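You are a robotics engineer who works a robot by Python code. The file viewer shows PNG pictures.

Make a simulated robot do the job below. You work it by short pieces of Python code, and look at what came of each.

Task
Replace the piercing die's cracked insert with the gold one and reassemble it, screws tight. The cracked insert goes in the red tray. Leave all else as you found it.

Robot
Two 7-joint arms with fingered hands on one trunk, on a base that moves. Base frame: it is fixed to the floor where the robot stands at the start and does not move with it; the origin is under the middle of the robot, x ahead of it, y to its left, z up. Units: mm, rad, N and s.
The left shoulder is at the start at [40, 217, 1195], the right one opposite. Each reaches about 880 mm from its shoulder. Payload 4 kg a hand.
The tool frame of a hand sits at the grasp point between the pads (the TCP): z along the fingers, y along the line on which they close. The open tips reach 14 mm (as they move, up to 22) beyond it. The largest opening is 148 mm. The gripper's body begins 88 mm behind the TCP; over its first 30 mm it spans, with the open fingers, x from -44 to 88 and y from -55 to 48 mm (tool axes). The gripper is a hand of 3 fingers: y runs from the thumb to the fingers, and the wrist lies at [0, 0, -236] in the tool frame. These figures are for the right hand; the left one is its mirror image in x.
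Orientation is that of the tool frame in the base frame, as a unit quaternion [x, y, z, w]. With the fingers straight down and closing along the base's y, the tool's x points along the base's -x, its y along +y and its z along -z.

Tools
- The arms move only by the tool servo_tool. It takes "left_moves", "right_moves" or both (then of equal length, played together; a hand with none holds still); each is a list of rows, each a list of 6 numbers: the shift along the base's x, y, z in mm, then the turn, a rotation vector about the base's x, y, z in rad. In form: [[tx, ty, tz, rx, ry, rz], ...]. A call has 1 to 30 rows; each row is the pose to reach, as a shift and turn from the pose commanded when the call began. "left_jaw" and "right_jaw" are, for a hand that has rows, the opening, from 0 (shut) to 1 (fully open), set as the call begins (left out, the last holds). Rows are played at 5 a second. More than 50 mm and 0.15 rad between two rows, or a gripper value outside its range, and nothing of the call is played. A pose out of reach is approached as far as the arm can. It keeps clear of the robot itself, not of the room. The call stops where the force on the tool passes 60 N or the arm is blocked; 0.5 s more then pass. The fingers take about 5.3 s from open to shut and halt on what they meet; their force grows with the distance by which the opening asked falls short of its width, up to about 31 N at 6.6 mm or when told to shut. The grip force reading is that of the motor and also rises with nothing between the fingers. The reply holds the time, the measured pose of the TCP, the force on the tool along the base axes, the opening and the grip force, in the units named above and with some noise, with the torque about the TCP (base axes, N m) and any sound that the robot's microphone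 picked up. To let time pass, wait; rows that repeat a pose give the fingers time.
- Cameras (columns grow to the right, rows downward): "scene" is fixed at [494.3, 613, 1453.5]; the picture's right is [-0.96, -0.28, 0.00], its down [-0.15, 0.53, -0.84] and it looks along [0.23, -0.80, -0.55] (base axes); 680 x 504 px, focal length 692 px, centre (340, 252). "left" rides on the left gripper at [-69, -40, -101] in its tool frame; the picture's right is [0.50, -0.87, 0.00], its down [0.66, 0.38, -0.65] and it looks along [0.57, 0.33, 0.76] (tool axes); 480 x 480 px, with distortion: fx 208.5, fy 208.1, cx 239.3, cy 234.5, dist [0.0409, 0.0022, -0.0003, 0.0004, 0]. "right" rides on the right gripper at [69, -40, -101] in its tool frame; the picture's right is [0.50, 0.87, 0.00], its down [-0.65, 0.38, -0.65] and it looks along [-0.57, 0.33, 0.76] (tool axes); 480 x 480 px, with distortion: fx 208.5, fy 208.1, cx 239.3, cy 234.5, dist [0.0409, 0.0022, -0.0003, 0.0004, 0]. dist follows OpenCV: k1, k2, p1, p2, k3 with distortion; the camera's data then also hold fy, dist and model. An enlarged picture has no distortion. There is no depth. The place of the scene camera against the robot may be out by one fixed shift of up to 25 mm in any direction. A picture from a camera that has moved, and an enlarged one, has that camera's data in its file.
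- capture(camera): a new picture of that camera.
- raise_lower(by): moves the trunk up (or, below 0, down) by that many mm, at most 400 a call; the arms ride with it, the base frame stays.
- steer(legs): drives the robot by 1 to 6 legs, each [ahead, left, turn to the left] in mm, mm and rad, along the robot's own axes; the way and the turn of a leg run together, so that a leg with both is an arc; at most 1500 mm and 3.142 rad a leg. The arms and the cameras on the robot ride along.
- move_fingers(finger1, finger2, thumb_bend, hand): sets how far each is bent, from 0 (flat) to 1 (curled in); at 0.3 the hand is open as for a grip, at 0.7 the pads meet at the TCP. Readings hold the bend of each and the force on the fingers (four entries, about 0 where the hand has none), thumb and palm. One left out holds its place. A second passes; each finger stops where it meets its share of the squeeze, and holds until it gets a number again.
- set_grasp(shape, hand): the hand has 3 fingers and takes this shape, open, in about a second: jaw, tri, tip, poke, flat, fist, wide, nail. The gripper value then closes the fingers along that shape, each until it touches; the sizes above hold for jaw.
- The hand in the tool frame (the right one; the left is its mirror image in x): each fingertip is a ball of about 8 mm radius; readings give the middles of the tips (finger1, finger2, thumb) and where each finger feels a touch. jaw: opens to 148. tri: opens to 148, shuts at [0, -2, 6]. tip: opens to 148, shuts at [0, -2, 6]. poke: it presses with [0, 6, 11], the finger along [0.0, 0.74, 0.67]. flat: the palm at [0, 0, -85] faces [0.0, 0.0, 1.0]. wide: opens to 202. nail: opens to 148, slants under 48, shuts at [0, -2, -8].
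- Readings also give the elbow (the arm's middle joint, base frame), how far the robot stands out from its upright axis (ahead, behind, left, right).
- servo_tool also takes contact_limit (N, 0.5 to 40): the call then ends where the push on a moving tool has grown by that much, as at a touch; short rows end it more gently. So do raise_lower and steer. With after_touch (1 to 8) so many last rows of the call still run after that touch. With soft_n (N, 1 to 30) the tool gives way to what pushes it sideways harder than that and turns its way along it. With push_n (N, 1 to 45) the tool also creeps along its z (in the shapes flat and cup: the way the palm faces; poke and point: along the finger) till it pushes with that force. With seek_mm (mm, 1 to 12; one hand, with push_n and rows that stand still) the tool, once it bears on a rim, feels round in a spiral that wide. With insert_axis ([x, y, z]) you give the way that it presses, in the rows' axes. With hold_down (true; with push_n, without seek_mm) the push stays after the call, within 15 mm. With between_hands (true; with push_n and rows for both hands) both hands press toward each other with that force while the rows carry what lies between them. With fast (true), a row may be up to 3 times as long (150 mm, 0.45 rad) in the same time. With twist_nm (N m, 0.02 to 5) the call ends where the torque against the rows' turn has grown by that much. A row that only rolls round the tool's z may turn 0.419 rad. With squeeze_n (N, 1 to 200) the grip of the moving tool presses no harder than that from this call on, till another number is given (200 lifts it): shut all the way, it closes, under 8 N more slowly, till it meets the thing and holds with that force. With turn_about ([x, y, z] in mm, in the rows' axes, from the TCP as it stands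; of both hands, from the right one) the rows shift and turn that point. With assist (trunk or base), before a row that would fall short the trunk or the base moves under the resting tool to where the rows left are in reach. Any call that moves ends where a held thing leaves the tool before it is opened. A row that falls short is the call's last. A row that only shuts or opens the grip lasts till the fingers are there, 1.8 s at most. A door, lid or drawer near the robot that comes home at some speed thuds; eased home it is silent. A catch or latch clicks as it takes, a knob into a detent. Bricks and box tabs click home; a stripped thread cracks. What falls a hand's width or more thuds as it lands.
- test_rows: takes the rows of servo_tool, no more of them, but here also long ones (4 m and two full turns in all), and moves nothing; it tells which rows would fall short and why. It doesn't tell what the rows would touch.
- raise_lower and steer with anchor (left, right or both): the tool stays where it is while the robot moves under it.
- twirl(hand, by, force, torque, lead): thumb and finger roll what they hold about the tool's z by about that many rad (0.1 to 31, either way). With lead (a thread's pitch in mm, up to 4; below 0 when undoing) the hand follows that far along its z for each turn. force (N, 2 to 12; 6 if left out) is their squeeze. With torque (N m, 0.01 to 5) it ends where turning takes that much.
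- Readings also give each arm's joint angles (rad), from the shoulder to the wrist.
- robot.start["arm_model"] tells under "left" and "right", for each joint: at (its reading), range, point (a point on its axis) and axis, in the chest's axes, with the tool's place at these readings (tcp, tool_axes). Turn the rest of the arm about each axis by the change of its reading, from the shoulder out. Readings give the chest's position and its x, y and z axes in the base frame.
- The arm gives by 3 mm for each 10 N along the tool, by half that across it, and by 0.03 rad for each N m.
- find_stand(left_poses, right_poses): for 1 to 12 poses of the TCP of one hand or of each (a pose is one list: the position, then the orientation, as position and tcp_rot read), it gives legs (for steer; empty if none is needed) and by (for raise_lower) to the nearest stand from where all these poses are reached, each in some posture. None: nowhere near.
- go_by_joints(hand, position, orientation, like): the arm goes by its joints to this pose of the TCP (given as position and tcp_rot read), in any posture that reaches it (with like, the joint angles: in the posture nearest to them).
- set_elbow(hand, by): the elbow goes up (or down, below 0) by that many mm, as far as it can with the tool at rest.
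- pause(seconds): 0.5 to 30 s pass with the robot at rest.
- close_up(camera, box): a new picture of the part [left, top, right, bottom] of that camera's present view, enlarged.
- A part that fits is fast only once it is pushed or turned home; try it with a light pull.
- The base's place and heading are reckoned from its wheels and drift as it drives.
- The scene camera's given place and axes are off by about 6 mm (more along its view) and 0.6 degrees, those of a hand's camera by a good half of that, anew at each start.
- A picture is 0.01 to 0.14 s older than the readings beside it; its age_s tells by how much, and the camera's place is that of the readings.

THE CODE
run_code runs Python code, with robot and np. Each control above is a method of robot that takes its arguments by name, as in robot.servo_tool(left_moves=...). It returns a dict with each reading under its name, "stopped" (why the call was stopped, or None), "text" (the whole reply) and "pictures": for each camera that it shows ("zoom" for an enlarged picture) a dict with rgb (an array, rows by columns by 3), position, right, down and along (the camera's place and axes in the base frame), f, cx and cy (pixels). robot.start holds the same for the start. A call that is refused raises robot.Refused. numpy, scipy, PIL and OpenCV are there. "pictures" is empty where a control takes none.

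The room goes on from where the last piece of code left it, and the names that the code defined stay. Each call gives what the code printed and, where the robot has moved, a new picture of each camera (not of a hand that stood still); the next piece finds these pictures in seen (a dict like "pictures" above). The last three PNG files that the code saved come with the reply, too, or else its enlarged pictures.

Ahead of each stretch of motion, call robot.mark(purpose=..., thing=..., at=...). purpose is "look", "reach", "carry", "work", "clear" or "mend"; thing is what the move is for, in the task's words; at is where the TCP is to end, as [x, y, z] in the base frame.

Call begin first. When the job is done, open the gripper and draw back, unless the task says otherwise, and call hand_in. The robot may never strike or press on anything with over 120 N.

Request:
begin()

```text
The code runs in /workdir/runs/start0.
time: 0.0
left_position: [452.4, -21.1, 1062.7]
left_tcp_rot: [0.0, 1.0, 0.0, -0.001]
left_force: [-0.4, -1.3, 0.1]
left_moment: [0.0, 0.0, -0.01]
left_gripper_width: 147.8
left_finger_force: 0.0
left_shape: jaw
left_bend: [0.3, 0.3, 0.3]
left_finger forces: [0.0, 0.0, 0.1, 0.0, 0.0, 0.0]
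left_fingertips: [[-70.5, 40.3, 6.2], [71.3, 40.7, 6.0], [-0.3, -81.9, 6.4]]
left_joint angles: [1.742, 0.183, -1.461, 1.663, -2.103, 2.089, -0.78]
left_elbow: [400.0, 252.0, 1259.3]
right_position: [381.2, -342.9, 1085.7]
right_tcp_rot: [0.0, 1.0, 0.001, -0.002]
right_force: [0.2, -0.2, 0.7]
right_moment: [0.01, 0.0, 0.0]
right_gripper_width: 147.8
right_finger_force: 0.1
right_shape: jaw
right_bend: [0.3, 0.3, 0.3]
right_finger forces: [0.0, 0.1, 0.0, 0.1, 0.0, 0.0]
right_fingertips: [[70.5, 41.4, 5.7], [-71.3, 41.5, 5.9], [-0.3, -81.7, 6.4]]
right_joint angles: [-0.337, 2.356, 0.271, 2.093, -1.325, 1.293, 1.827]
right_elbow: [156.7, -471.1, 1434.6]
trunk travel left (down, up): [-366.0, 140.0]
robot x, y, heading: [-3.4, -0.5, 0.003]
stands out: [547.0, 276.0, 308.0, 552.0]
chest position: [4.2, -1.4, 1193.3]
chest axes: [[1.0, 0.0, -0.0041], [0.0, 1.0, 0.0015], [0.0041, -0.0015, 1.0]]
at 0 s; pictures: scene, right, left
```

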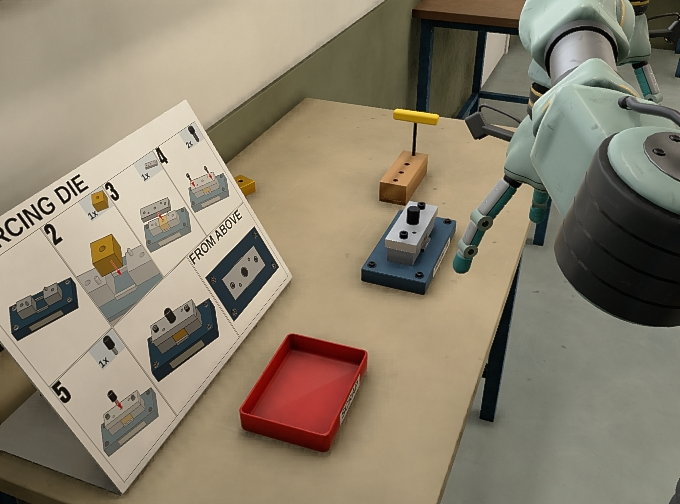

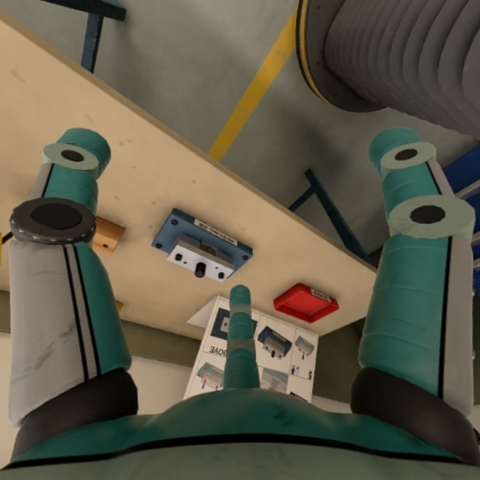

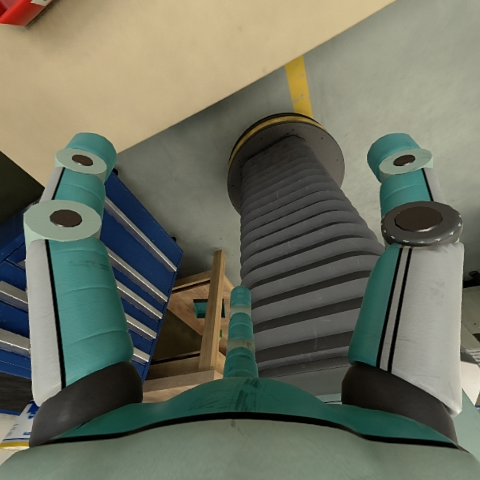

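```python
from PIL import Image
import cv2
print(robot.start.keys())
for k,v in robot.start['pictures'].items():
    print(k,{a:b for a,b in v.items() if a!='rgb'})
def zoom(cam,box,name):
    r=robot.close_up(camera=cam,box=box)
    p=r['pictures']['zoom']
    Image.fromarray(p['rgb']).save(name)
    return p
z1=zoom('scene',[0,90,300,330],'z1.png')
z2=zoom('scene',[20,220,300,500],'z2.png')
z3=zoom('scene',[345,180,475,310],'z3.png')
print({a:b for a,b in z3.items() if a!='rgb'}, z3['rgb'].shape)
print(robot.start['arm_model'])
```

```text
dict_keys(['stopped', 'text', 'time', 'left_position', 'left_tcp_rot', 'left_force', 'left_moment', 'left_gripper_width', 'left_finger_force', 'left_shape', 'left_bend', 'left_finger forces', 'left_fingertips', 'left_joint angles', 'left_elbow', 'right_position', 'right_tcp_rot', 'right_force', 'right_moment', 'right_gripper_width', 'right_finger_force', 'right_shape', 'right_bend', 'right_finger forces', 'right_fingertips', 'right_joint angles', 'right_elbow', 'trunk travel left (down, up)', 'robot x, y, heading', 'stands out', 'chest position', 'chest axes', 'pictures', 'arm_model'])
scene {'position': array([ 494.3,  613. , 1453.5]), 'right': array([-0.9613, -0.2755,  0.    ]), 'down': array([-0.1514,  0.5282, -0.8355]), 'along': array([ 0.2302, -0.8032, -0.5494]), 'f': 692.4, 'cx': 340.0, 'cy': 252.0, 'age_s': 0.081}
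right {'position': array([ 314.1, -385. , 1185.8]), 'right': array([-0.5005,  0.8657,  0.0013]), 'down': array([0.6551, 0.3777, 0.6544]), 'along': array([ 0.5661,  0.3284, -0.7562]), 'f': 208.5, 'cx': 239.3, 'cy': 234.5, 'fy': 208.1, 'dist': array([ 0.0409,  0.0022, -0.0003,  0.0004,  0.    ]), 'model': 'radial', 'age_s': 0.095}
left {'position': array([ 522.2,  -62.3, 1161.7]), 'right': array([-0.4997, -0.8662, -0.0012]), 'down': array([-0.6545,  0.3767,  0.6555]), 'along': array([-0.5674,  0.3283, -0.7552]), 'f': 208.5, 'cx': 239.3, 'cy': 234.5, 'fy': 208.1, 'dist': array([ 0.0409,  0.0022, -0.0003,  0.0004,  0.    ]), 'model': 'radial', 'age_s': 0.095}
{'position': array([ 494.3,  613. , 1453.5]), 'right': array([-0.9613, -0.2755,  0.    ]), 'down': array([-0.1514,  0.5282, -0.8355]), 'along': array([ 0.2302, -0.8032, -0.5494]), 'f': 2684.2, 'cx': 68.6, 'cy': 279.1, 'age_s': 0.081} (504, 680, 3)
{'left': {'at': [1.74184, 0.18274, -1.46136, 1.66417, -2.10277, 2.08898, -0.77964], 'range': [[-1.15192, 2.96706], [-0.40143, 2.56563], [-2.56563, 2.56563], [0.03491, 2.51327], [-2.86234, 2.86234], [-2.86234, 2.86234], [-3.00197, 3.00197]], 'point': [[35.1, 148.2, 0.7], [35.1, 218.3, 0.6], [141.2, 238.3, 19.4], [393.5, 255.4, 67.3], [429.0, 170.1, 83.9], [441.8, -16.9, 107.2], [442.2, -17.0, 52.2]], 'axis': [[0.0, -1.0, 0.0015], [-0.1742, 0.0015, 0.9847], [-0.9683, -0.182, -0.171], [0.1927, -0.1088, -0.9752], [-0.0679, 0.99, -0.1238], [0.6119, 0.6102, 0.5032], [-0.0071, 0.0022, 1.0]], 'slides': [False, False, False, False, False, False, False], 'tcp': [443.5, -17.4, -128.4], 'tool_axes': [[-1.0, -0.0006, -0.0071], [-0.0006, 1.0, -0.0022], [0.0071, -0.0022, -1.0]]}, 'right': {'at': [-0.33615, 2.35619, 0.27035, 2.09195, -1.32523, 1.29329, 1.82753], 'range': [[-1.15192, 2.96706],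 [-0.40143, 2.56563], [-2.56563, 2.56563], [0.03491, 2.51327], [-2.86234, 2.86234], [-2.86234, 2.86234], [-3.00197, 3.00197]], 'point': [[35.1, -144.6, 1.2], [35.1, -214.8, 1.3], [60.4, -292.1, 74.7], [148.5, -467.0, 241.7], [233.9, -436.8, 217.1], [371.5, -339.5, 131.9], [371.9, -339.5, 76.9]], 'axis': [[0.0, -1.0, 0.0015], [-0.9454, 0.0005, 0.3259], [0.2305, -0.7061, 0.6695], [-0.0304, 0.6825, 0.7302], [0.7287, 0.5152, -0.4512], [-0.2165, 0.8368, -0.5028], [0.007, -0.0013, -1.0]], 'slides': [False, False, False, False, False, False, False], 'tcp': [373.2, -339.8, -103.8], 'tool_axes': [[-1.0, -0.0002, -0.007], [-0.0002, 1.0, -0.0013], [0.007, -0.0013, -1.0]]}}
at 0 s; pictures: z1.png, z2.png, z3.png
```

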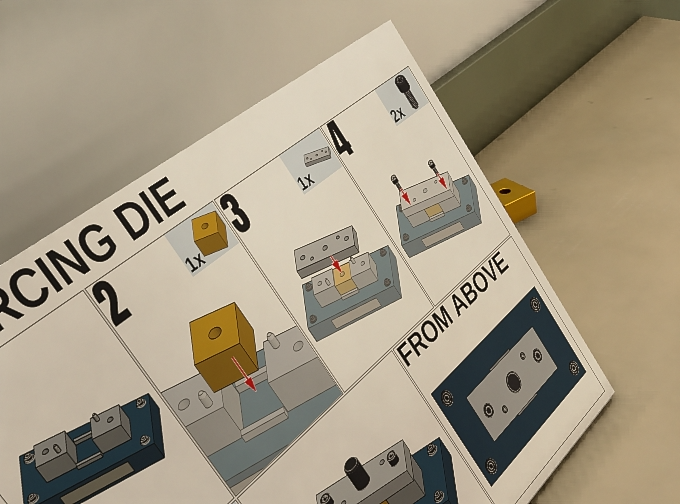

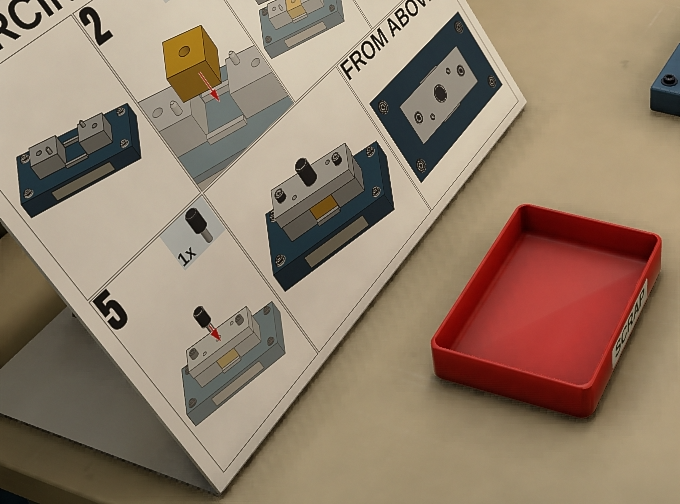

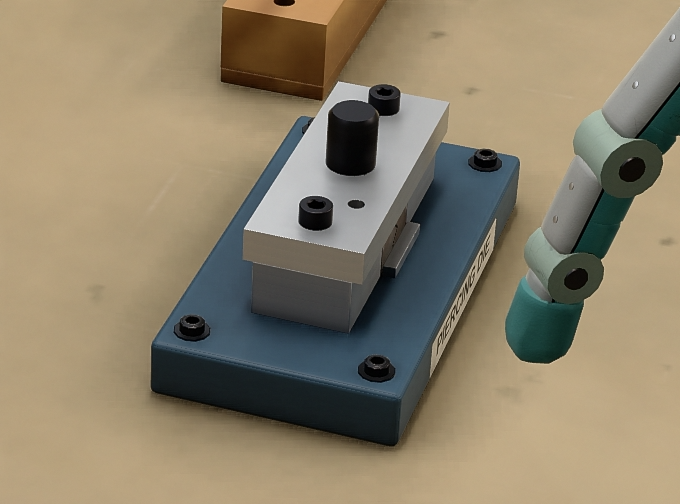

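```python
z1=zoom('scene',[60,215,175,330],'z1.png')
z2=zoom('scene',[125,115,245,260],'z2.png')
z4=zoom('scene',[355,95,465,215],'z3.png')
```

```text
at 0 s; pictures: z1.png, z2.png, z3.png
```

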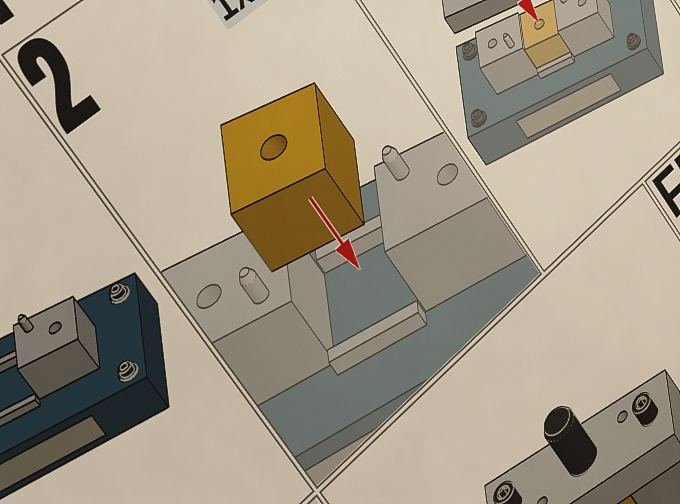

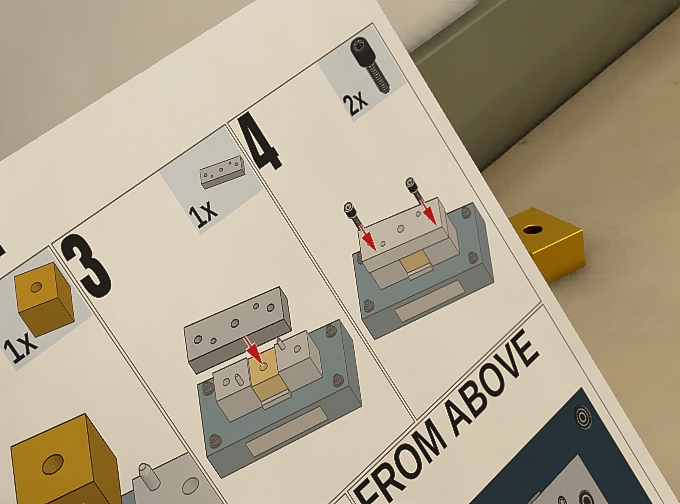

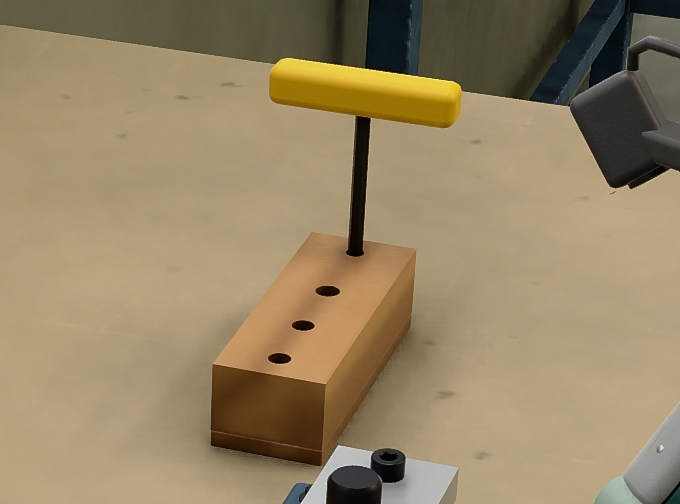

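```python
z1=zoom('scene',[180,215,295,330],'z1.png')
z5=zoom('right',[140,190,265,300],'z2.png')
z6=zoom('scene',[0,255,110,360],'z3.png')
```

```text
at 0 s; pictures: z1.png, z2.png, z3.png
```

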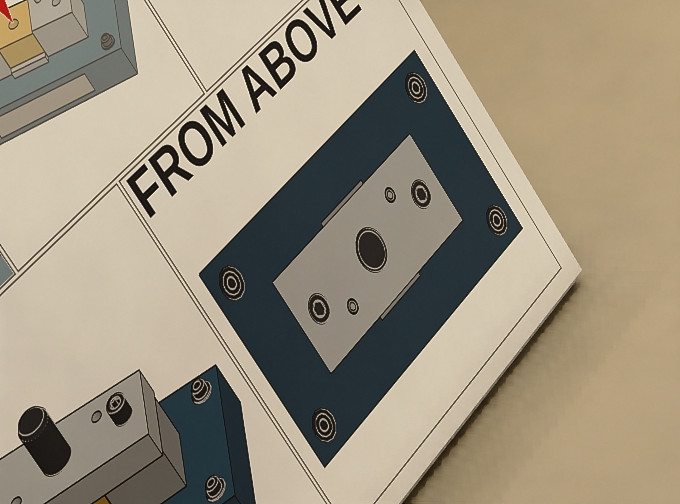

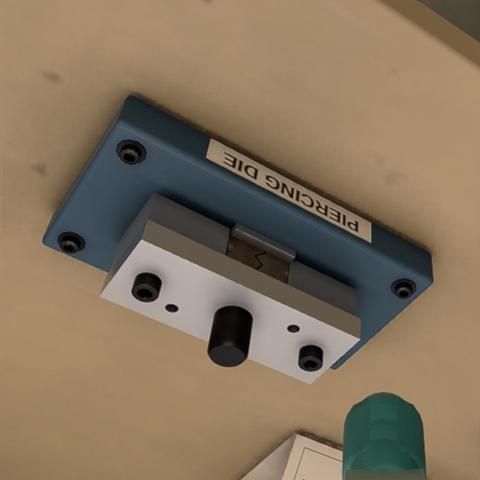

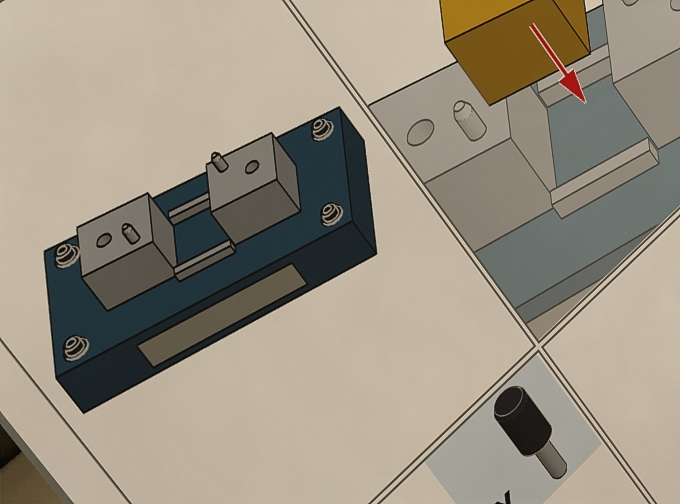

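```python
from scipy.spatial.transform import Rotation as Rot
np.set_printoptions(precision=2,suppress=True,linewidth=160)
def ray(p,u,v):
    if 'dist' in p and p.get('dist') is not None:
        K=np.array([[p['f'],0,p['cx']],[0,p.get('fy',p['f']),p['cy']],[0,0,1]])
        x,y=cv2.undistortPoints(np.array([[[u,v]]],float),K,np.array(p['dist'],float))[0,0]
    else:
        x=(u-p['cx'])/p['f']; y=(v-p['cy'])/p['f']
    d=np.array(p['along'])+x*np.array(p['right'])+y*np.array(p['down'])
    return np.array(p['position'],float), d/np.linalg.norm(d)
def tri(*obs):
    A=np.zeros((3,3));b=np.zeros(3);rs=[ray(*o) for o in obs]
    for o,d in rs:
        M=np.eye(3)-np.outer(d,d);A+=M;b+=M@o
    X=np.linalg.solve(A,b)
    return X,[float(np.round(np.linalg.norm(np.cross(X-o,d)),1)) for o,d in rs]
def onz(p,u,v,z):
    o,d=ray(p,u,v); return o+d*(z-o[2])/d[2]
def proj(p,X):
    D=np.array(X,float)-np.array(p['position']);z=D@np.array(p['along'])
    x=D@np.array(p['right'])/z;y=D@np.array(p['down'])/z
    if 'dist' in p and p.get('dist') is not None:
        k=p['dist'];r2=x*x+y*y;s=1+k[0]*r2+k[1]*r2*r2
        x,y=x*s+2*k[2]*x*y+k[3]*(r2+2*x*x),y*s+k[2]*(r2+2*y*y)+2*k[3]*x*y
    return np.array([p['cx']+p['f']*x,p['cy']+p.get('fy',p['f'])*y])
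pts={'sA':((315.5,205),(311,360)),'sB':((384,92),(145,290)),'punch':((353,111),(228,355)),
'p_nl':((243,231),(311,384)),'p_nr':((364,254),(360,338)),'p_fr':((449,101),(141,240)),'p_fl':((338,82),(100,296)),
'dowel':((356,204),(293,328)),
'b_nr':((399,402),(433,283)),'b_fr':((520,157),(120,121)),'b_fl':((300,116),(42,243)),'b_nr_low':((397,446),(431,252)),
'bolt_nr':((377,362),(404,291)),'bolt_fr':((485,155),(129,156))}
for k,(a,b) in pts.items():
    print(k,*tri((z3,*a),(z5,*b)))
z7=zoom('right',[0,190,130,320],'z1.png')
z8=zoom('right',[260,260,350,340],'z2.png')
z9=zoom('scene',[215,155,275,215],'z3.png')
```

```text
sA [ 639.71 -242.83  915.61] [4.3, 4.3]
sB [ 631.55 -338.87  914.46] [3.6, 3.6]
punch [ 636.02 -289.59  932.19] [3.4, 3.4]
p_nl [ 665.36 -229.45  908.84] [3.0, 3.0]
p_nr [ 617.25 -225.06  908.87] [4.1, 4.1]
p_fr [ 606.32 -351.15  907.68] [3.5, 3.5]
p_fl [ 654.16 -355.94  907.36] [2.6, 2.6]
dowel [ 627.35 -259.84  908.71] [3.6, 3.6]
b_nr [ 595.02 -190.33  869.93] [3.9, 3.9]
b_fr [ 576.99 -381.69  867.79] [4.4, 4.4]
b_fl [ 675.97 -392.41  867.56] [2.6, 2.6]
b_nr_low [ 593.72 -192.09  847.86] [5.0, 5.0]
bolt_nr [ 605.5  -204.33  875.39] [5.0, 5.0]
bolt_fr [ 590.98 -371.14  872.68] [4.1, 4.1]
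at 0 s; pictures: z1.png, z2.png, z3.png
```

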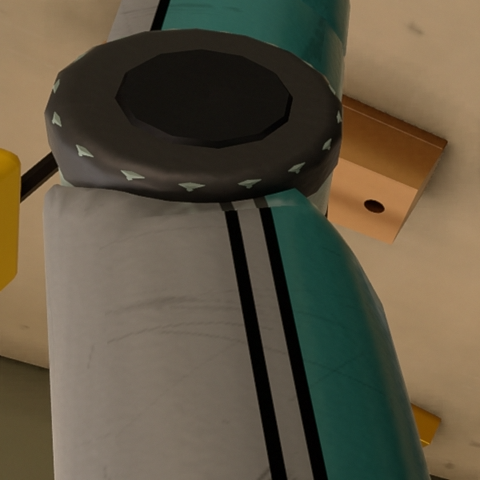

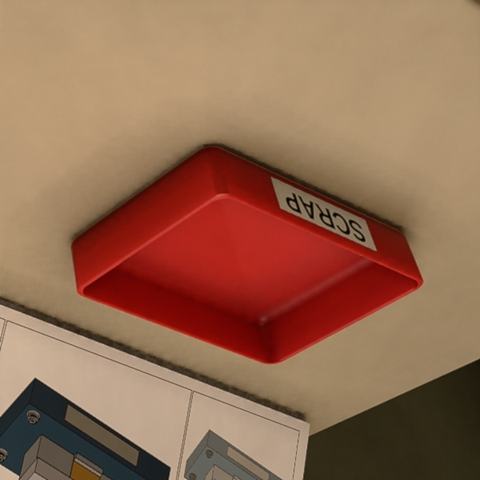

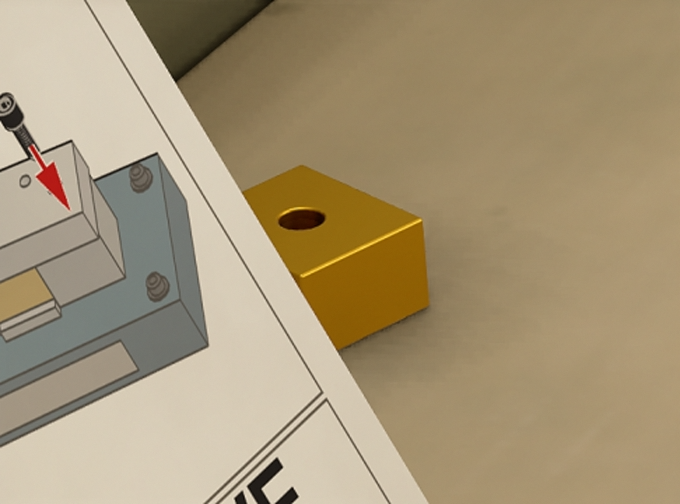

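```python
T=847
print('block bottom near', onz(z4,211,445,T), onz(z4,321,464,T), onz(z4,411,322,T))
print('block corner tri', tri((z4,321,464),(z7,448,141)), tri((z4,325,383),(z7,418,190)), tri((z4,213,364),(z7,394,242)), tri((z4,279.5,358),(z7,374,206)))
for zt in (885,):
    for n,uv in dict(c1=(213,364),c2=(325,383),c3=(416,249),c4=(312,233),h1=(279.5,358),h2=(303,325),h3=(327.5,291),h4=(355,252.5)).items():
        print(n,onz(z4,*uv,zt))
print('gold',onz(z9,429,305,T))
for zt in (869,872,875):
    print(zt,[onz(z9,*uv,zt) for uv in [(302,165),(423,220),(302,276),(301,219)]])
sc=robot.start['pictures']['scene']
print('tray',[onz(sc,*uv,T+25) for uv in [(290,334),(367,350),(330,436),(240,411)]])
print(tri((sc,367,350),(z8,222,195)),tri((sc,330,436),(z8,422,283)),tri((sc,240,411),(z8,272,362)),tri((sc,290,334),(z8,78,291)))
print('table',[onz(sc,*uv,T) for uv in [(305,98),(440,503),(520,260),(122,494),(292,284)]])
```

```text
block bottom near [ 726.58 -453.51  847.  ] [ 678.08 -450.28  847.  ] [ 664.68 -592.16  847.  ]
block corner tri (array([ 676.7 , -451.36,  843.97]), [2.7, 2.7]) (array([ 677.39, -450.82,  883.28]), [2.1, 2.1]) (array([ 726.5 , -455.61,  882.81]), [2.0, 2.0]) (array([ 700.98, -469.08,  883.04]), [1.5, 1.5])
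c1 [ 727.28 -455.01  885.  ]
c2 [ 678.59 -451.27  885.  ]
c3 [ 664.6  -589.66  885.  ]
c4 [ 713.32 -593.36  885.  ]
h1 [ 701.53 -468.07  885.  ]
h2 [ 698.28 -500.99  885.  ]
h3 [ 694.66 -536.41  885.  ]
h4 [ 690.47 -578.43  885.  ]
gold [ 953.68 -426.25  847.  ]
869 [array([ 988.12, -441.31,  869.  ]), array([ 952.71, -424.28,  869.  ]), array([ 967.86, -393.2 ,  869.  ]), array([ 978.29, -417.43,  869.  ])]
872 [array([ 985.58, -435.89,  872.  ]), array([ 950.35, -418.96,  872.  ]), array([ 965.43, -388.04,  872.  ]), array([ 975.81, -412.14,  872.  ])]
875 [array([ 983.05, -430.48,  875.  ]), array([ 948.  , -413.63,  875.  ]), array([ 962.99, -382.87,  875.  ]), array([ 973.33, -406.85,  875.  ])]
tray [array([746.94, -33.44, 872.  ]), array([643.48, -30.8 , 872.  ]), array([647.96, 116.36, 872.  ]), array([756.53, 109.28, 872.  ])]
(array([637.06, -18.87, 879.05]), [4.9, 4.9]) (array([643.55, 123.8 , 878.6 ]), [2.8, 2.8]) (array([749.8 , 117.61, 878.  ]), [3.9, 3.9]) (array([741.63, -24.46, 877.36]), [3.0, 3.0])
table [array([1015.55, -899.62,  847.  ]), array([520.26, 149.37, 847.  ]), array([ 471.03, -329.45,  847.  ]), array([840.25, 229.64, 847.  ]), array([ 793.26, -170.57,  847.  ])]
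at 0 s; pictures: none, as the robot has not moved
```

```python
L=robot.start['pictures']['left'];Rr=robot.start['pictures']['right']
def axdist(p,u,v):
    o,d=ray(p,u,v); t=-(o[:2]@d[:2])/(d[:2]@d[:2]); X=o+t*d; return X, np.linalg.norm(X[:2])
for uv in [(240,200),(240,270),(245,330),(310,148),(350,200),(380,235),(228,170),(344,165)]:
    print(uv,*axdist(L,*uv))
for uv in [(325,40),(345,85),(400,108),(470,133),(297,30),(350,112)]:
    print('R',uv,*axdist(Rr,*uv))
print('edge R',[onz(Rr,*uv,T) for uv in [(0,10),(100,85),(210,157),(300,220),(375,270)]])
print('edge L',[onz(L,*uv,T) for uv in [(395,0),(290,62),(120,157)]])
print('legs',onz(Rr,308,172,0),onz(Rr,88,70,0),onz(sc,487,420,0),onz(sc,538,245,0))
a=zoom('left',[200,90,400,290],'z1.png');b=zoom('right',[250,130,400,280],'z2.png');c=zoom('scene',[420,200,680,500],'z3.png')
```

```text
(240, 200) [101.55 177.87 373.05] 204.8138224065603
(240, 270) [102.02 178.22 764.43] 205.35802528506895
(245, 330) [ 92.48 170.62 938.31] 194.07487270207636
(310, 148) [  45.35 -181.46  113.15] 187.0449821991716
(350, 200) [  48.01 -185.21  595.01] 191.3297085493681
(380, 235) [  51.6  -190.06  767.21] 196.94111321604115
(228, 170) [162.66 212.68 144.49] 267.7525921630474
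(344, 165) [  84.38 -225.86  452.02] 241.11080529617018
R (325, 40) [  41.7    27.53 -487.88] 49.966462264595954
R (345, 85) [192.81  53.35 103.72] 200.0566993116448
R (400, 108) [204.63  51.34 523.22] 210.97128803941374
R (470, 133) [207.68  50.72 751.31] 213.78913183523508
R (297, 30) [  -20.33   -18.55 -1305.87] 27.51652810379694
R (350, 112) [262.98  32.22 342.57] 264.94432959189163
edge R [array([ 421.82, -615.14,  847.  ]), array([ 435.99, -522.31,  847.  ]), array([ 447.67, -362.01,  847.  ]), array([ 472.89, -151.07,  847.  ]), array([501.  , 110.67, 847.  ])]
edge L [array([ 472.67, -208.36,  847.  ]), array([ 483.23, -106.17,  847.  ]), array([507.19, 152.13, 847.  ])]
legs [573.02 237.09   0.  ] [ 710.62 -913.92    0.  ] [ 473.77 -804.57    0.  ] [  378.32 -1771.17     0.  ]
at 0 s; pictures: z1.png, z2.png, z3.png
```

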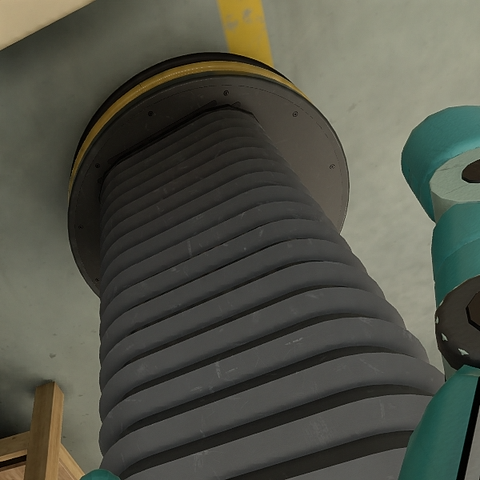

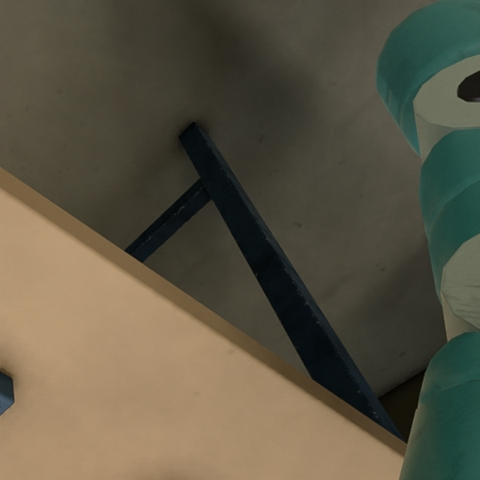

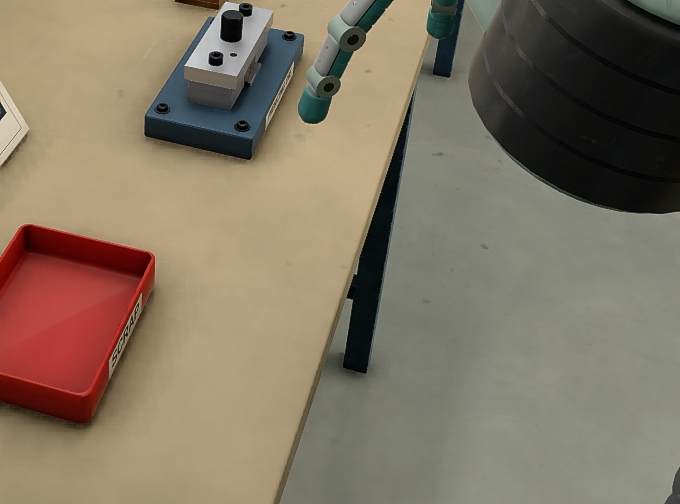

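```python
R0=Rot.from_quat([0,1,0,0])
def ori(yaw,tilt=(0,0,0)):
    return Rot.from_rotvec(np.radians(tilt))*Rot.from_euler('z',yaw,degrees=True)*R0
def pose(p,yaw): return list(map(float,p))+list(map(float,ori(yaw).as_quat()))
rp=[pose((636,-290,880),85),pose((640,-243,1060),85),pose((690,-578,1060),85),pose((975,-412,862),60),pose((697,30,870),120)]
lp=[pose((636,-290,900),85),pose((636,-290,1000),85)]
print(robot.find_stand(right_poses=rp,left_poses=lp)['text'])
from scipy.optimize import least_squares
AM=robot.start['arm_model']
def fk(h,q):
    m=AM[h];R=np.eye(3);t=np.zeros(3);pts=[]
    for i in range(7):
        a=np.array(m['axis'][i]);p=np.array(m['point'][i])
        pts.append(R@p+t)
        Ri=Rot.from_rotvec(a/np.linalg.norm(a)*(q[i]-m['at'][i])).as_matrix()
        t=t+R@(p-Ri@p);R=R@Ri
    return R@np.array(m['tcp'])+t, R@np.array(m['tool_axes']).T, pts
def ik(h,p,Rt,stand,q0,zc=1193):
    Rb=Rot.from_euler('z',stand[2],degrees=True).as_matrix()
    pc=Rb.T@(np.array(p)-np.array([stand[0],stand[1],zc]))-np.array([7,0,0]);Rc=Rb.T@Rt.as_matrix()
    rg=np.array(AM[h]['range'])
    def f(q):
        a,b,_=fk(h,q);return np.r_[a-pc,200*Rot.from_matrix(b@Rc.T).as_rotvec(),0.5*(q-q0)*np.array([1,1,1,.1,.5,.5,.1])]
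    s=least_squares(f,np.clip(q0,rg[:,0]+.01,rg[:,1]-.01),bounds=(rg[:,0],rg[:,1]))
    el=Rb@fk(h,s.x)[2][3]+np.array([stand[0],stand[1],zc])
    return s.x,np.linalg.norm(s.fun[:6]),el
for stand in [(215,-220,30),(215,-250,35)]:
    print(stand)
    for h,ps in (('right',rp),('left',lp)):
        q=np.array(AM[h]['at'])
        for P in ps:
            q1,e,el=ik(h,P[:3],Rot.from_quat(P[3:]),stand,q)
            print(h,P[:3],q1,round(e,1),el)
```

```text
legs: None
by: None
(215, -220, 30)
right [636.0, -290.0, 880.0] [-0.96  2.47  0.31  2.39 -2.06  0.77  1.96] 0.0 [ 683.1  -451.71 1339.76]
right [640.0, -243.0, 1060.0] [-0.48  2.56  0.46  2.29 -1.26  1.03  1.31] 0.0 [ 592.99 -469.65 1458.82]
right [690.0, -578.0, 1060.0] [ 0.19  2.42 -0.79  2.03 -1.14  1.05  0.1 ] 0.0 [ 457.19 -626.23 1452.81]
right [975.0, -412.0, 862.0] [-1.15  2.48  0.    1.14 -0.57  0.8   0.48] 35.2 [ 703.09 -445.34 1285.47]
right [697.0, 30.0, 870.0] [-1.15  2.57  0.81  1.97 -1.67  0.67  1.09] 141.7 [ 701.66 -395.54 1306.11]
left [636.0, -290.0, 900.0] [ 1.36 -0.4  -1.57  1.37 -2.36  1.83  0.58] 26.6 [ 496.62   -2.15 1128.14]
left [636.0, -290.0, 1000.0] [ 1.7  -0.4  -1.57  1.38 -1.98  1.73  0.64] 26.9 [ 499.72   -0.17 1238.23]
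(215, -250, 35)
right [636.0, -290.0, 880.0] [-0.95  2.45  0.3   2.41 -2.1   0.79  2.06] 0.0 [ 701.38 -447.38 1338.14]
right [640.0, -243.0, 1060.0] [-0.47  2.54  0.45  2.3  -1.27  1.04  1.39] 0.0 [ 612.45 -473.63 1457.72]
right [690.0, -578.0, 1060.0] [ 0.24  2.48 -0.89  2.11 -1.11  0.99  0.15] 0.0 [ 467.32 -631.83 1464.66]
right [975.0, -412.0, 862.0] [-1.15  2.42  0.    1.13 -0.61  0.85  0.51] 23.1 [ 720.02 -454.37 1279.39]
right [697.0, 30.0, 870.0] [-1.15  2.57  0.79  1.92 -1.64  0.69  1.12] 132.7 [ 715.27 -382.75 1305.66]
left [636.0, -290.0, 900.0] [ 1.36 -0.4  -1.57  1.4  -2.36  1.82  0.52] 29.1 [ 476.25   -8.66 1126.34]
left [636.0, -290.0, 1000.0] [ 1.71 -0.4  -1.57  1.41 -1.97  1.72  0.58] 29.5 [ 479.38   -6.26 1239.01]
at 0 s; pictures: scene
```

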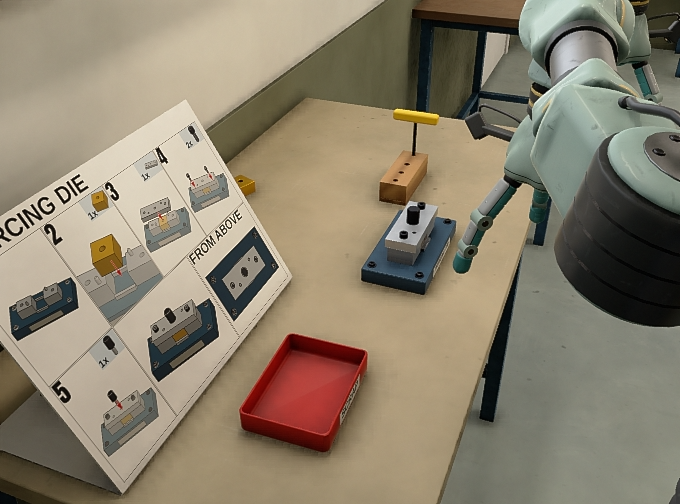

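```python
stand=(210,-230,15)
rng=np.random.default_rng(0)
def ik_el(h,p,Rt,stand,q0,elz,zc=1193,w=0.05):
    Rb=Rot.from_euler('z',stand[2],degrees=True).as_matrix()
    pc=Rb.T@(np.array(p)-np.array([stand[0],stand[1],zc]))-np.array([7,0,0]);Rc=Rb.T@Rt.as_matrix()
    rg=np.array(AM[h]['range'])
    def f(q):
        a,b,pt=fk(h,q);return np.r_[a-pc,200*Rot.from_matrix(b@Rc.T).as_rotvec(),w*(pt[3][2]+zc-elz)]
    s=least_squares(f,np.clip(q0,rg[:,0]+.01,rg[:,1]-.01),bounds=(rg[:,0],rg[:,1]),max_nfev=60)
    el=Rb@fk(h,s.x)[2][3]+np.array([stand[0],stand[1],zc])
    return s.x,np.linalg.norm(s.fun[:6]),el
sols=[]
rg=np.array(AM['right']['range'])
for i in range(30):
    q,e,el=ik_el('right',(636,-330,1070),ori(90),stand,rng.uniform(rg[:,0],rg[:,1]),1330)
    if e<1 and abs(el[2]-1330)<5 and not any(np.abs(q-s).max()<.1 for s in sols):
        sols.append(q)
        qa=np.array(AM['right']['at']);P=np.array([fk('right',qa+(q-qa)*t)[0] for t in np.linspace(0,1,11)])
        print(q,el,'dev',np.linalg.norm(P-np.linspace(P[0],P[-1],11),axis=1).max().round(),'minz',P[:,2].min().round()+1193)
```

```text
[-1.01  2.32  1.24  2.17 -1.74  1.74  0.99] [ 589.05 -607.3  1330.  ] dev 11.0 minz 1069.0
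[ 2.13  0.82 -1.9   2.17 -1.74  1.74  0.99] [ 589.04 -607.3  1330.  ] dev 125.0 minz 1018.0
[ 2.13  0.82 -1.9   2.17  2.47 -1.74 -1.08] [ 589.06 -607.25 1330.  ] dev 231.0 minz 1060.0
[-1.01  2.32  1.24  2.17  2.47 -1.74 -1.08] [ 589.07 -607.26 1330.  ] dev 283.0 minz 1070.0
at 0 s; pictures: none, as the robot has not moved
```

```python
qn=sols[1]
tests=[('die',(636,-290,880),ori(85)),('keyA',(640,-243,1060),ori(85)),('key',(690,-578,1060),ori(85)),('key',(690,-578,960),ori(175)),
('gold',(957,-403,866),ori(64,(-8*np.sin(np.radians(26)),-8*np.cos(np.radians(26)),0))),('tray',(690,20,870),ori(120))]
for n,p,Rt in tests:
    for ez in (1200,1300):
        q,e,el=ik_el('right',p,Rt,stand,qn,ez,w=0.02);print(n,q,round(e,1),el)
for p in [(636,-290,900),(636,-290,980),(450,130,1060)]:
    for ez in (1200,1300):
        q,e,el=ik_el('left',p,ori(85),stand,np.array(AM['left']['at']),ez,w=0.02);print('L',p,q,round(e,1),el)
```

```text
die [ 1.62  0.7  -1.93  2.16 -2.16  1.52  1.38] 0.0 [ 642.2  -557.91 1200.  ]
die [ 1.96  0.51 -2.42  2.16 -1.88  0.99  1.6 ] 0.0 [ 642.65 -501.39 1300.  ]
keyA [ 1.55  0.55 -1.19  2.04 -2.36  2.45  0.92] 0.0 [ 657.49 -506.23 1200.  ]
keyA [ 1.91  0.59 -1.67  2.04 -1.86  1.84  1.19] 0.0 [ 636.99 -524.2  1300.  ]
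key [ 1.49  1.39 -1.13  1.92 -2.41  2.46 -0.06] 0.0 [ 480.62 -746.85 1200.  ]
key [ 2.68  1.31 -2.57  1.92 -1.94  1.93  0.2 ] 0.0 [ 458.85 -745.98 1283.72]
key [ 1.69  1.44 -1.7   1.97 -2.16  1.89 -1.3 ] 0.0 [ 465.55 -754.96 1200.  ]
key [ 2.42  1.36 -2.57  1.97 -1.97  1.64 -1.2 ] 0.0 [ 467.53 -749.58 1247.73]
gold [ 1.63  0.38 -2.46  0.64 -1.24  1.24  0.48] 0.0 [ 665.09 -452.73 1193.57]
gold [ 1.65  0.36 -2.57  0.65 -1.12  1.2   0.47] 0.1 [ 665.4  -447.25 1198.15]
tray [ 1.62 -0.22 -2.06  0.99 -1.63  1.41  0.47] 0.0 [ 610.41 -234.62 1200.  ]
tray [ 1.82 -0.39 -2.57  0.99 -0.88  1.09  0.35] 0.0 [ 574.9  -193.77 1252.21]
L (636, -290, 900) [ 1.61 -0.24 -1.81  1.43 -1.97  1.59  0.84] 0.0 [ 553.2  -30.8 1200. ]
L (636, -290, 900) [ 1.95 -0.4  -2.24  1.43 -1.25  1.03  0.86] 0.0 [ 529.48  -88.37 1299.07]
L (636, -290, 980) [ 1.58 -0.22 -1.51  1.45 -2.22  1.99  0.66] 0.0 [ 553.54  -23.33 1200.  ]
L (636, -290, 980) [ 1.91 -0.26 -1.9   1.45 -1.58  1.45  0.82] 0.0 [ 536.58  -42.12 1300.  ]
L (450, 130, 1060) [ 1.53  1.1  -1.09  2.37 -2.18  2.42  0.05] 0.0 [ 290.33  341.58 1200.  ]
L (450, 130, 1060) [ 2.24  1.11 -1.97  2.37 -1.8   1.84  0.26] 0.0 [ 254.48  334.12 1300.  ]
at 0 s; pictures: none, as the robot has not moved
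```

```python
S=robot.start
LOG=[]
def upd(r,show=True,h=None):
    global S
    S=r;LOG.append({k:v for k,v in r.items() if k!='pictures'})
    if show:
        print('t',r['time'],'stopped:',r['stopped'])
        for hh in ([h] if h else ['left','right']):
            Rm=Rot.from_quat(r[hh+'_tcp_rot'])*R0.inv()
            print(' ',hh,r[hh+'_position'],'ypr',Rm.as_euler('zyx',degrees=True),'F',r[hh+'_force'],'M',r[hh+'_moment'],'w',r[hh+'_gripper_width'],'gf',r[hh+'_finger_force'])
            print('    tips',r[hh+'_fingertips'],'bend',r[hh+'_bend'],'ff',r[hh+'_finger forces'],'q',r[hh+'_joint angles'])
        known=set(robot.start.keys())
        ex={k:v for k,v in r.items() if k not in known}
        if ex: print('   ',ex)
    return r
def cur(h): return np.array(S[h+'_position'],float),Rot.from_quat(S[h+'_tcp_rot'])
def mkrows(h,wps,step=40,astep=0.13,blend=25,start=None):
    p0,Rs=start if start is not None else cur(h)
    P=[np.zeros(6)]
    for p,Rt in wps:
        rv=P[-1][3:] if Rt is None else (Rt*Rs.inv()).as_rotvec()
        P.append(np.r_[np.array(p,float)-p0,rv])
    P=np.array(P)
    def ln(D): return np.maximum(np.linalg.norm(D[:,:3],axis=1)/step,np.linalg.norm(D[:,3:],axis=1)/astep)
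    Q=[P[0]]
    for i in range(1,len(P)-1):
        a,b=P[i-1]-P[i],P[i+1]-P[i]
        fa=min(.5,blend/max(np.linalg.norm(a[:3]),1e-6));fb=min(.5,blend/max(np.linalg.norm(b[:3]),1e-6))
        for t in np.linspace(0,1,9): Q.append(P[i]+(1-t)**2*fa*a+t*t*fb*b)
    Q.append(P[-1]);Q=np.array(Q)
    s=np.r_[0,np.cumsum(ln(np.diff(Q,axis=0))+1e-9)]
    n=1
    while True:
        w=np.minimum(1,np.minimum(np.arange(1,n+1)/2.0,np.arange(n,0,-1)/3.0))
        if w.sum()>=s[-1]: break
        n+=1
    ss=np.cumsum(w)/w.sum()*s[-1]
    return np.array([np.interp(ss,s,Q[:,k]) for k in range(6)]).T.round(4).tolist()
def go(h,wps,step=40,astep=0.13,blend=25,jaw=None,show=True,hold=0,**kw):
    rows=mkrows(h,wps,step,astep,blend)
    rows+= [rows[-1]]*hold
    assert len(rows)<=30,len(rows)
    a={h+'_moves':rows}
    if jaw is not None:a[h+'_jaw']=jaw
    return upd(robot.servo_tool(**a,**kw),show,h)
robot.mark(purpose='clear',thing='left hand out of the way of the piercing die',at=[325,286,1080])
go('left',[((325,286,1080),ori(70))])
robot.mark(purpose='reach',thing='punch of the piercing die',at=[600,-370,1080])
Rb=Rot.from_euler('z',15,degrees=True)
pb=Rb.inv().apply(np.array([600,-370,1080])-np.array([210,-230,0]))
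r=upd(robot.go_by_joints(hand='right',position=pb.tolist(),orientation=ori(75).as_quat().tolist(),like=[2.0,0.95,-1.7,2.2,-1.85,1.9,0.8]))
print(r['text'])
```

```text
t 2.8 stopped: None
  left [324.8, 286.6, 1079.4] ypr [70.21  0.1   0.35] F [-0.8, 0.0, -0.3] M [-0.02, 0.0, -0.02] w 147.8 gf 0.1
    tips [[-70.5, 40.3, 6.2], [71.3, 40.7, 6.0], [-0.3, -81.9, 6.4]] bend [0.3, 0.3, 0.3] ff [0.1, 0.0, 0.0, 0.0, 0.0, 0.0] q [1.7, 1.117, -1.223, 2.353, -2.077, 2.356, 0.073]
    {"left joints allow a turn about the tool's z of": [3.142, -3.142]}
t 8.7 stopped: None
  left [324.3, 287.8, 1078.1] ypr [70.05  0.   -0.  ] F [0.8, -0.6, 0.8] M [0.03, -0.01, 0.03] w 147.8 gf 0.0
    tips [[-70.5, 40.3, 6.2], [71.3, 40.7, 6.0], [-0.3, -81.9, 6.4]] bend [0.3, 0.3, 0.3] ff [0.0, 0.1, 0.0, 0.0, 0.0, 0.1] q [1.682, 1.119, -1.206, 2.356, -2.086, 2.363, 0.068]
  right [341.8, -236.1, 1079.1] ypr [74.89  0.25 -0.05] F [0.1, -0.6, 0.0] M [0.0, -0.01, -0.03] w 147.8 gf 0.1
    tips [[70.5, 41.4, 5.7], [-71.3, 41.5, 5.9], [-0.3, -81.7, 6.4]] bend [0.3, 0.3, 0.3] ff [0.1, 0.1, 0.1, 0.0, 0.0, 0.0] q [2.004, 0.97, -1.625, 2.321, -1.841, 1.988, 0.962]
time: 8.7
left_position: [324.3, 287.8, 1078.1]
left_tcp_rot: [-0.574, 0.819, 0.0, 0.0]
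left_force: [0.8, -0.6, 0.8]
left_moment: [0.03, -0.01, 0.03]
left_gripper_width: 147.8
left_finger_force: 0.0
left_shape: jaw
left_bend: [0.3, 0.3, 0.3]
left_finger forces: [0.0, 0.1, 0.0, 0.0, 0.0, 0.1]
left_fingertips: [[-70.5, 40.3, 6.2], [71.3, 40.7, 6.0], [-0.3, -81.9, 6.4]]
left_joint angles: [1.682, 1.119, -1.206, 2.356, -2.086, 2.363, 0.068]
left_elbow: [221.9, 533.1, 1229.1]
right_position: [341.8, -236.1, 1079.1]
right_tcp_rot: [-0.608, 0.794, 0.001, -0.002]
right_force: [0.1, -0.6, 0.0]
right_moment: [0.0, -0.01, -0.03]
right_gripper_width: 147.8
right_finger_force: 0.1
right_shape: jaw
right_bend: [0.3, 0.3, 0.3]
right_finger forces: [0.1, 0.1, 0.1, 0.0, 0.0, 0.0]
right_fingertips: [[70.5, 41.4, 5.7], [-71.3, 41.5, 5.9], [-0.3, -81.7, 6.4]]
right_joint angles: [2.004, 0.97, -1.625, 2.321, -1.841, 1.988, 0.962]
right_elbow: [251.8, -497.9, 1292.2]
trunk travel left (down, up): [-366.0, 140.0]
robot x, y, heading: [-3.4, -0.5, 0.003]
stands out: [431.0, 276.0, 601.0, 566.0]
chest position: [5.1, -0.3, 1195.7]
chest axes: [[1.0, 0.0, -0.0035], [0.0, 1.0, -0.0002], [0.0035, 0.0002, 1.0]]
at 9 s; pictures: scene, right, left
```

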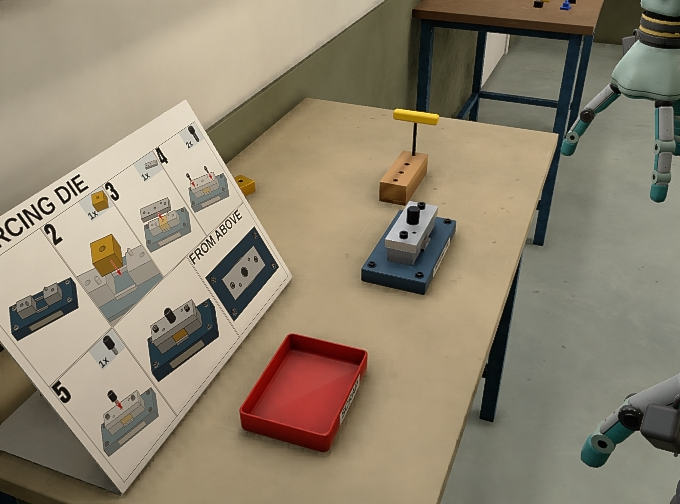

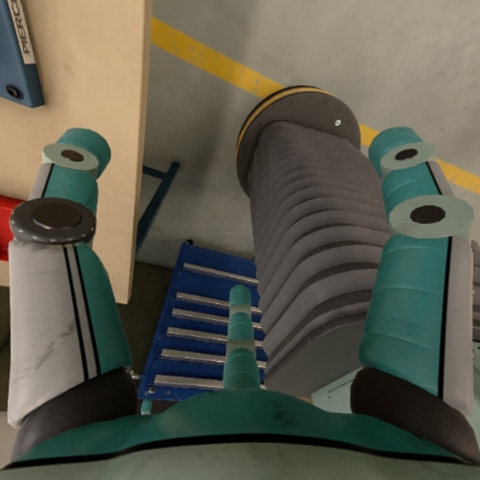

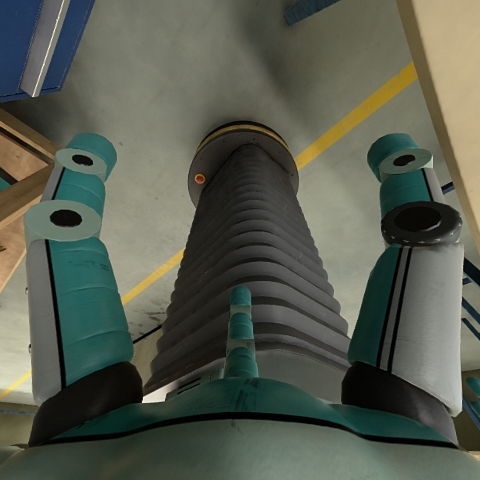

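```python
for uv in [(250,200),(256,260),(263,330),(266,365)]:
    print('R',uv,*axdist(seen['right'],*uv))
for uv in [(300,205),(328,275),(346,322),(195,210),(165,325)]:
    print('L',uv,*axdist(seen['left'],*uv))
print([onz(seen['right'],*uv,T) for uv in [(143,0),(137,150),(129,300)]])
print([onz(seen['left'],*uv,T) for uv in [(411,0),(479,220)]])
```

```text
R (250, 200) [211.24  80.2  497.73] 225.95107523828827
R (256, 260) [207.44  80.66 800.25] 222.56537143904757
R (263, 330) [205.41  80.88 987.16] 220.76220858583216
R (266, 365) [ 205.85   80.83 1048.3 ] 221.15396182277135
L (300, 205) [213.98 -86.57 545.55] 230.83028875290168
L (328, 275) [212.79 -86.67 856.02] 229.76038517839106
L (346, 322) [209.94 -86.88 970.95] 227.2018092491111
L (195, 210) [-63.32 180.97 517.57] 191.72911620548211
L (165, 325) [-63.56 172.88 957.84] 184.19375435746292
[array([ 465.19, -321.49,  847.  ]), array([ 482.45, -162.19,  847.  ]), array([524.81, 284.18, 847.  ])]
[array([523.63, 224.98, 847.  ]), array([ 485.15, -165.83,  847.  ])]
at 9 s; pictures: none, as the robot has not moved
```

```python
robot.mark(purpose='reach',thing='punch of the piercing die',at=[600,-370,1080])
r=upd(robot.steer(legs=[[179,-256,0.262]]))
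print(r['robot x, y, heading'],r['chest position'])
```

```text
t 11.3 stopped: None
  left [448.9, 127.6, 1078.2] ypr [85.54  0.07  0.25] F [-0.6, 0.0, 0.4] M [-0.03, -0.01, 0.03] w 147.8 gf 0.1
    tips [[-70.5, 40.3, 6.2], [71.3, 40.7, 6.0], [-0.3, -81.9, 6.4]] bend [0.3, 0.3, 0.3] ff [0.0, 0.0, 0.0, 0.0, 0.0, 0.0] q [1.682, 1.119, -1.206, 2.356, -2.086, 2.363, 0.068]
  right [605.1, -372.2, 1079.4] ypr [90.49  0.24 -0.08] F [-0.9, -0.2, 0.8] M [0.01, 0.03, -0.02] w 147.8 gf 0.1
    tips [[70.5, 41.4, 5.7], [-71.3, 41.5, 5.9], [-0.3, -81.7, 6.4]] bend [0.3, 0.3, 0.3] ff [0.1, 0.0, 0.0, 0.0, 0.0, 0.0] q [2.002, 0.97, -1.627, 2.321, -1.841, 1.988, 0.962]
[213.4, -236.4, 0.273] [217.4, -235.9, 1194.7]
at 11 s; pictures: scene, right, left
```

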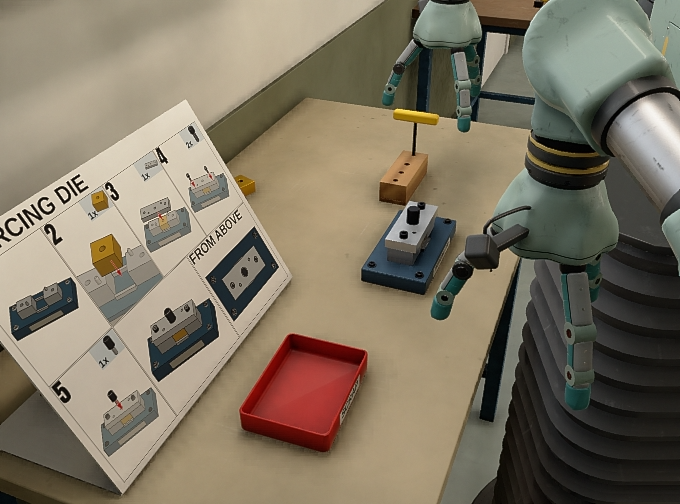

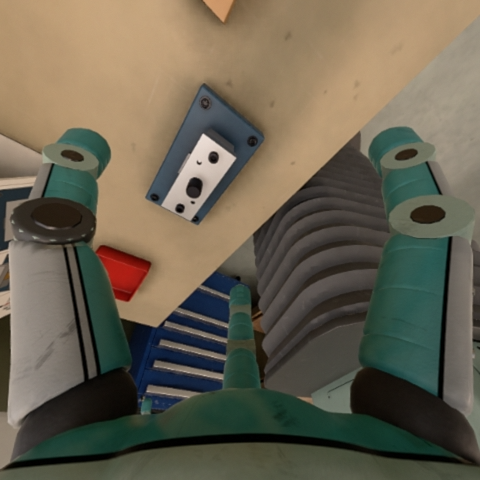

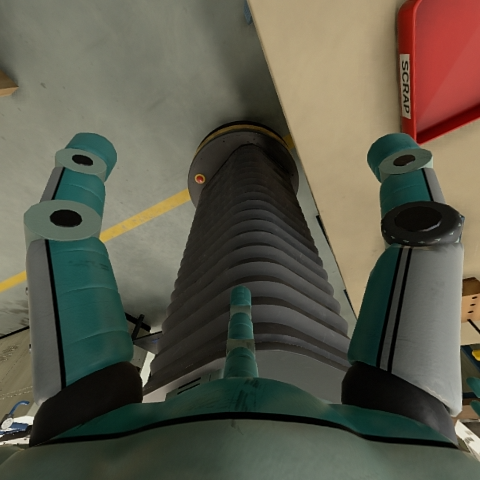

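```python
PICS={}
def snap(cam,box,key,name='z1.png',up=2,n=1):
    ims=[];ps=[]
    for i in range(n):
        r=robot.close_up(camera=cam,box=[int(round(b)) for b in box]);ps.append(r['pictures']['zoom']);ims.append(ps[-1]['rgb'].astype(float))
    p=dict(ps[-1]);p['rgb']=np.mean(ims,0).round().astype(np.uint8)
    for k in ('position','right','down','along'): p[k]=np.mean([q[k] for q in ps],0)
    p['cam']=cam;p['S']={k:v for k,v in S.items() if k!='pictures'};p['r']={k:v for k,v in r.items() if k!='pictures'};p['allpos']=[q['position'] for q in ps]
    PICS[key]=p
    if name:
        im=Image.fromarray(p['rgb']);im.resize((im.width*up,im.height*up),Image.BICUBIC).save(name)
    return p
p=snap('right',[130,78,280,228],'a1','z1.png',n=3)
print(p['r'],p['allpos'],p['f'],p['cx'],p['cy'],p['along'],seen['right']['along'])
p=snap('scene',[370,45,483,158],'s1','z2.png')
p=snap('right',[200,260,280,340],'a1f','z3.png')
```

```text
{'stopped': None, 'text': '3.23 times; it has an f, cx and cy of its own', '3.23 times; it has an f, cx and cy of its own': ''} [array([ 645.6, -442.4, 1178.5]), array([ 645.6, -442.4, 1178.5]), array([ 645.6, -442.4, 1178.5])] 672.8 348.9 497.3 [-0.34  0.56 -0.75] [-0.34  0.56 -0.75]
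at 11 s; pictures: z1.png, z2.png, z3.png
```

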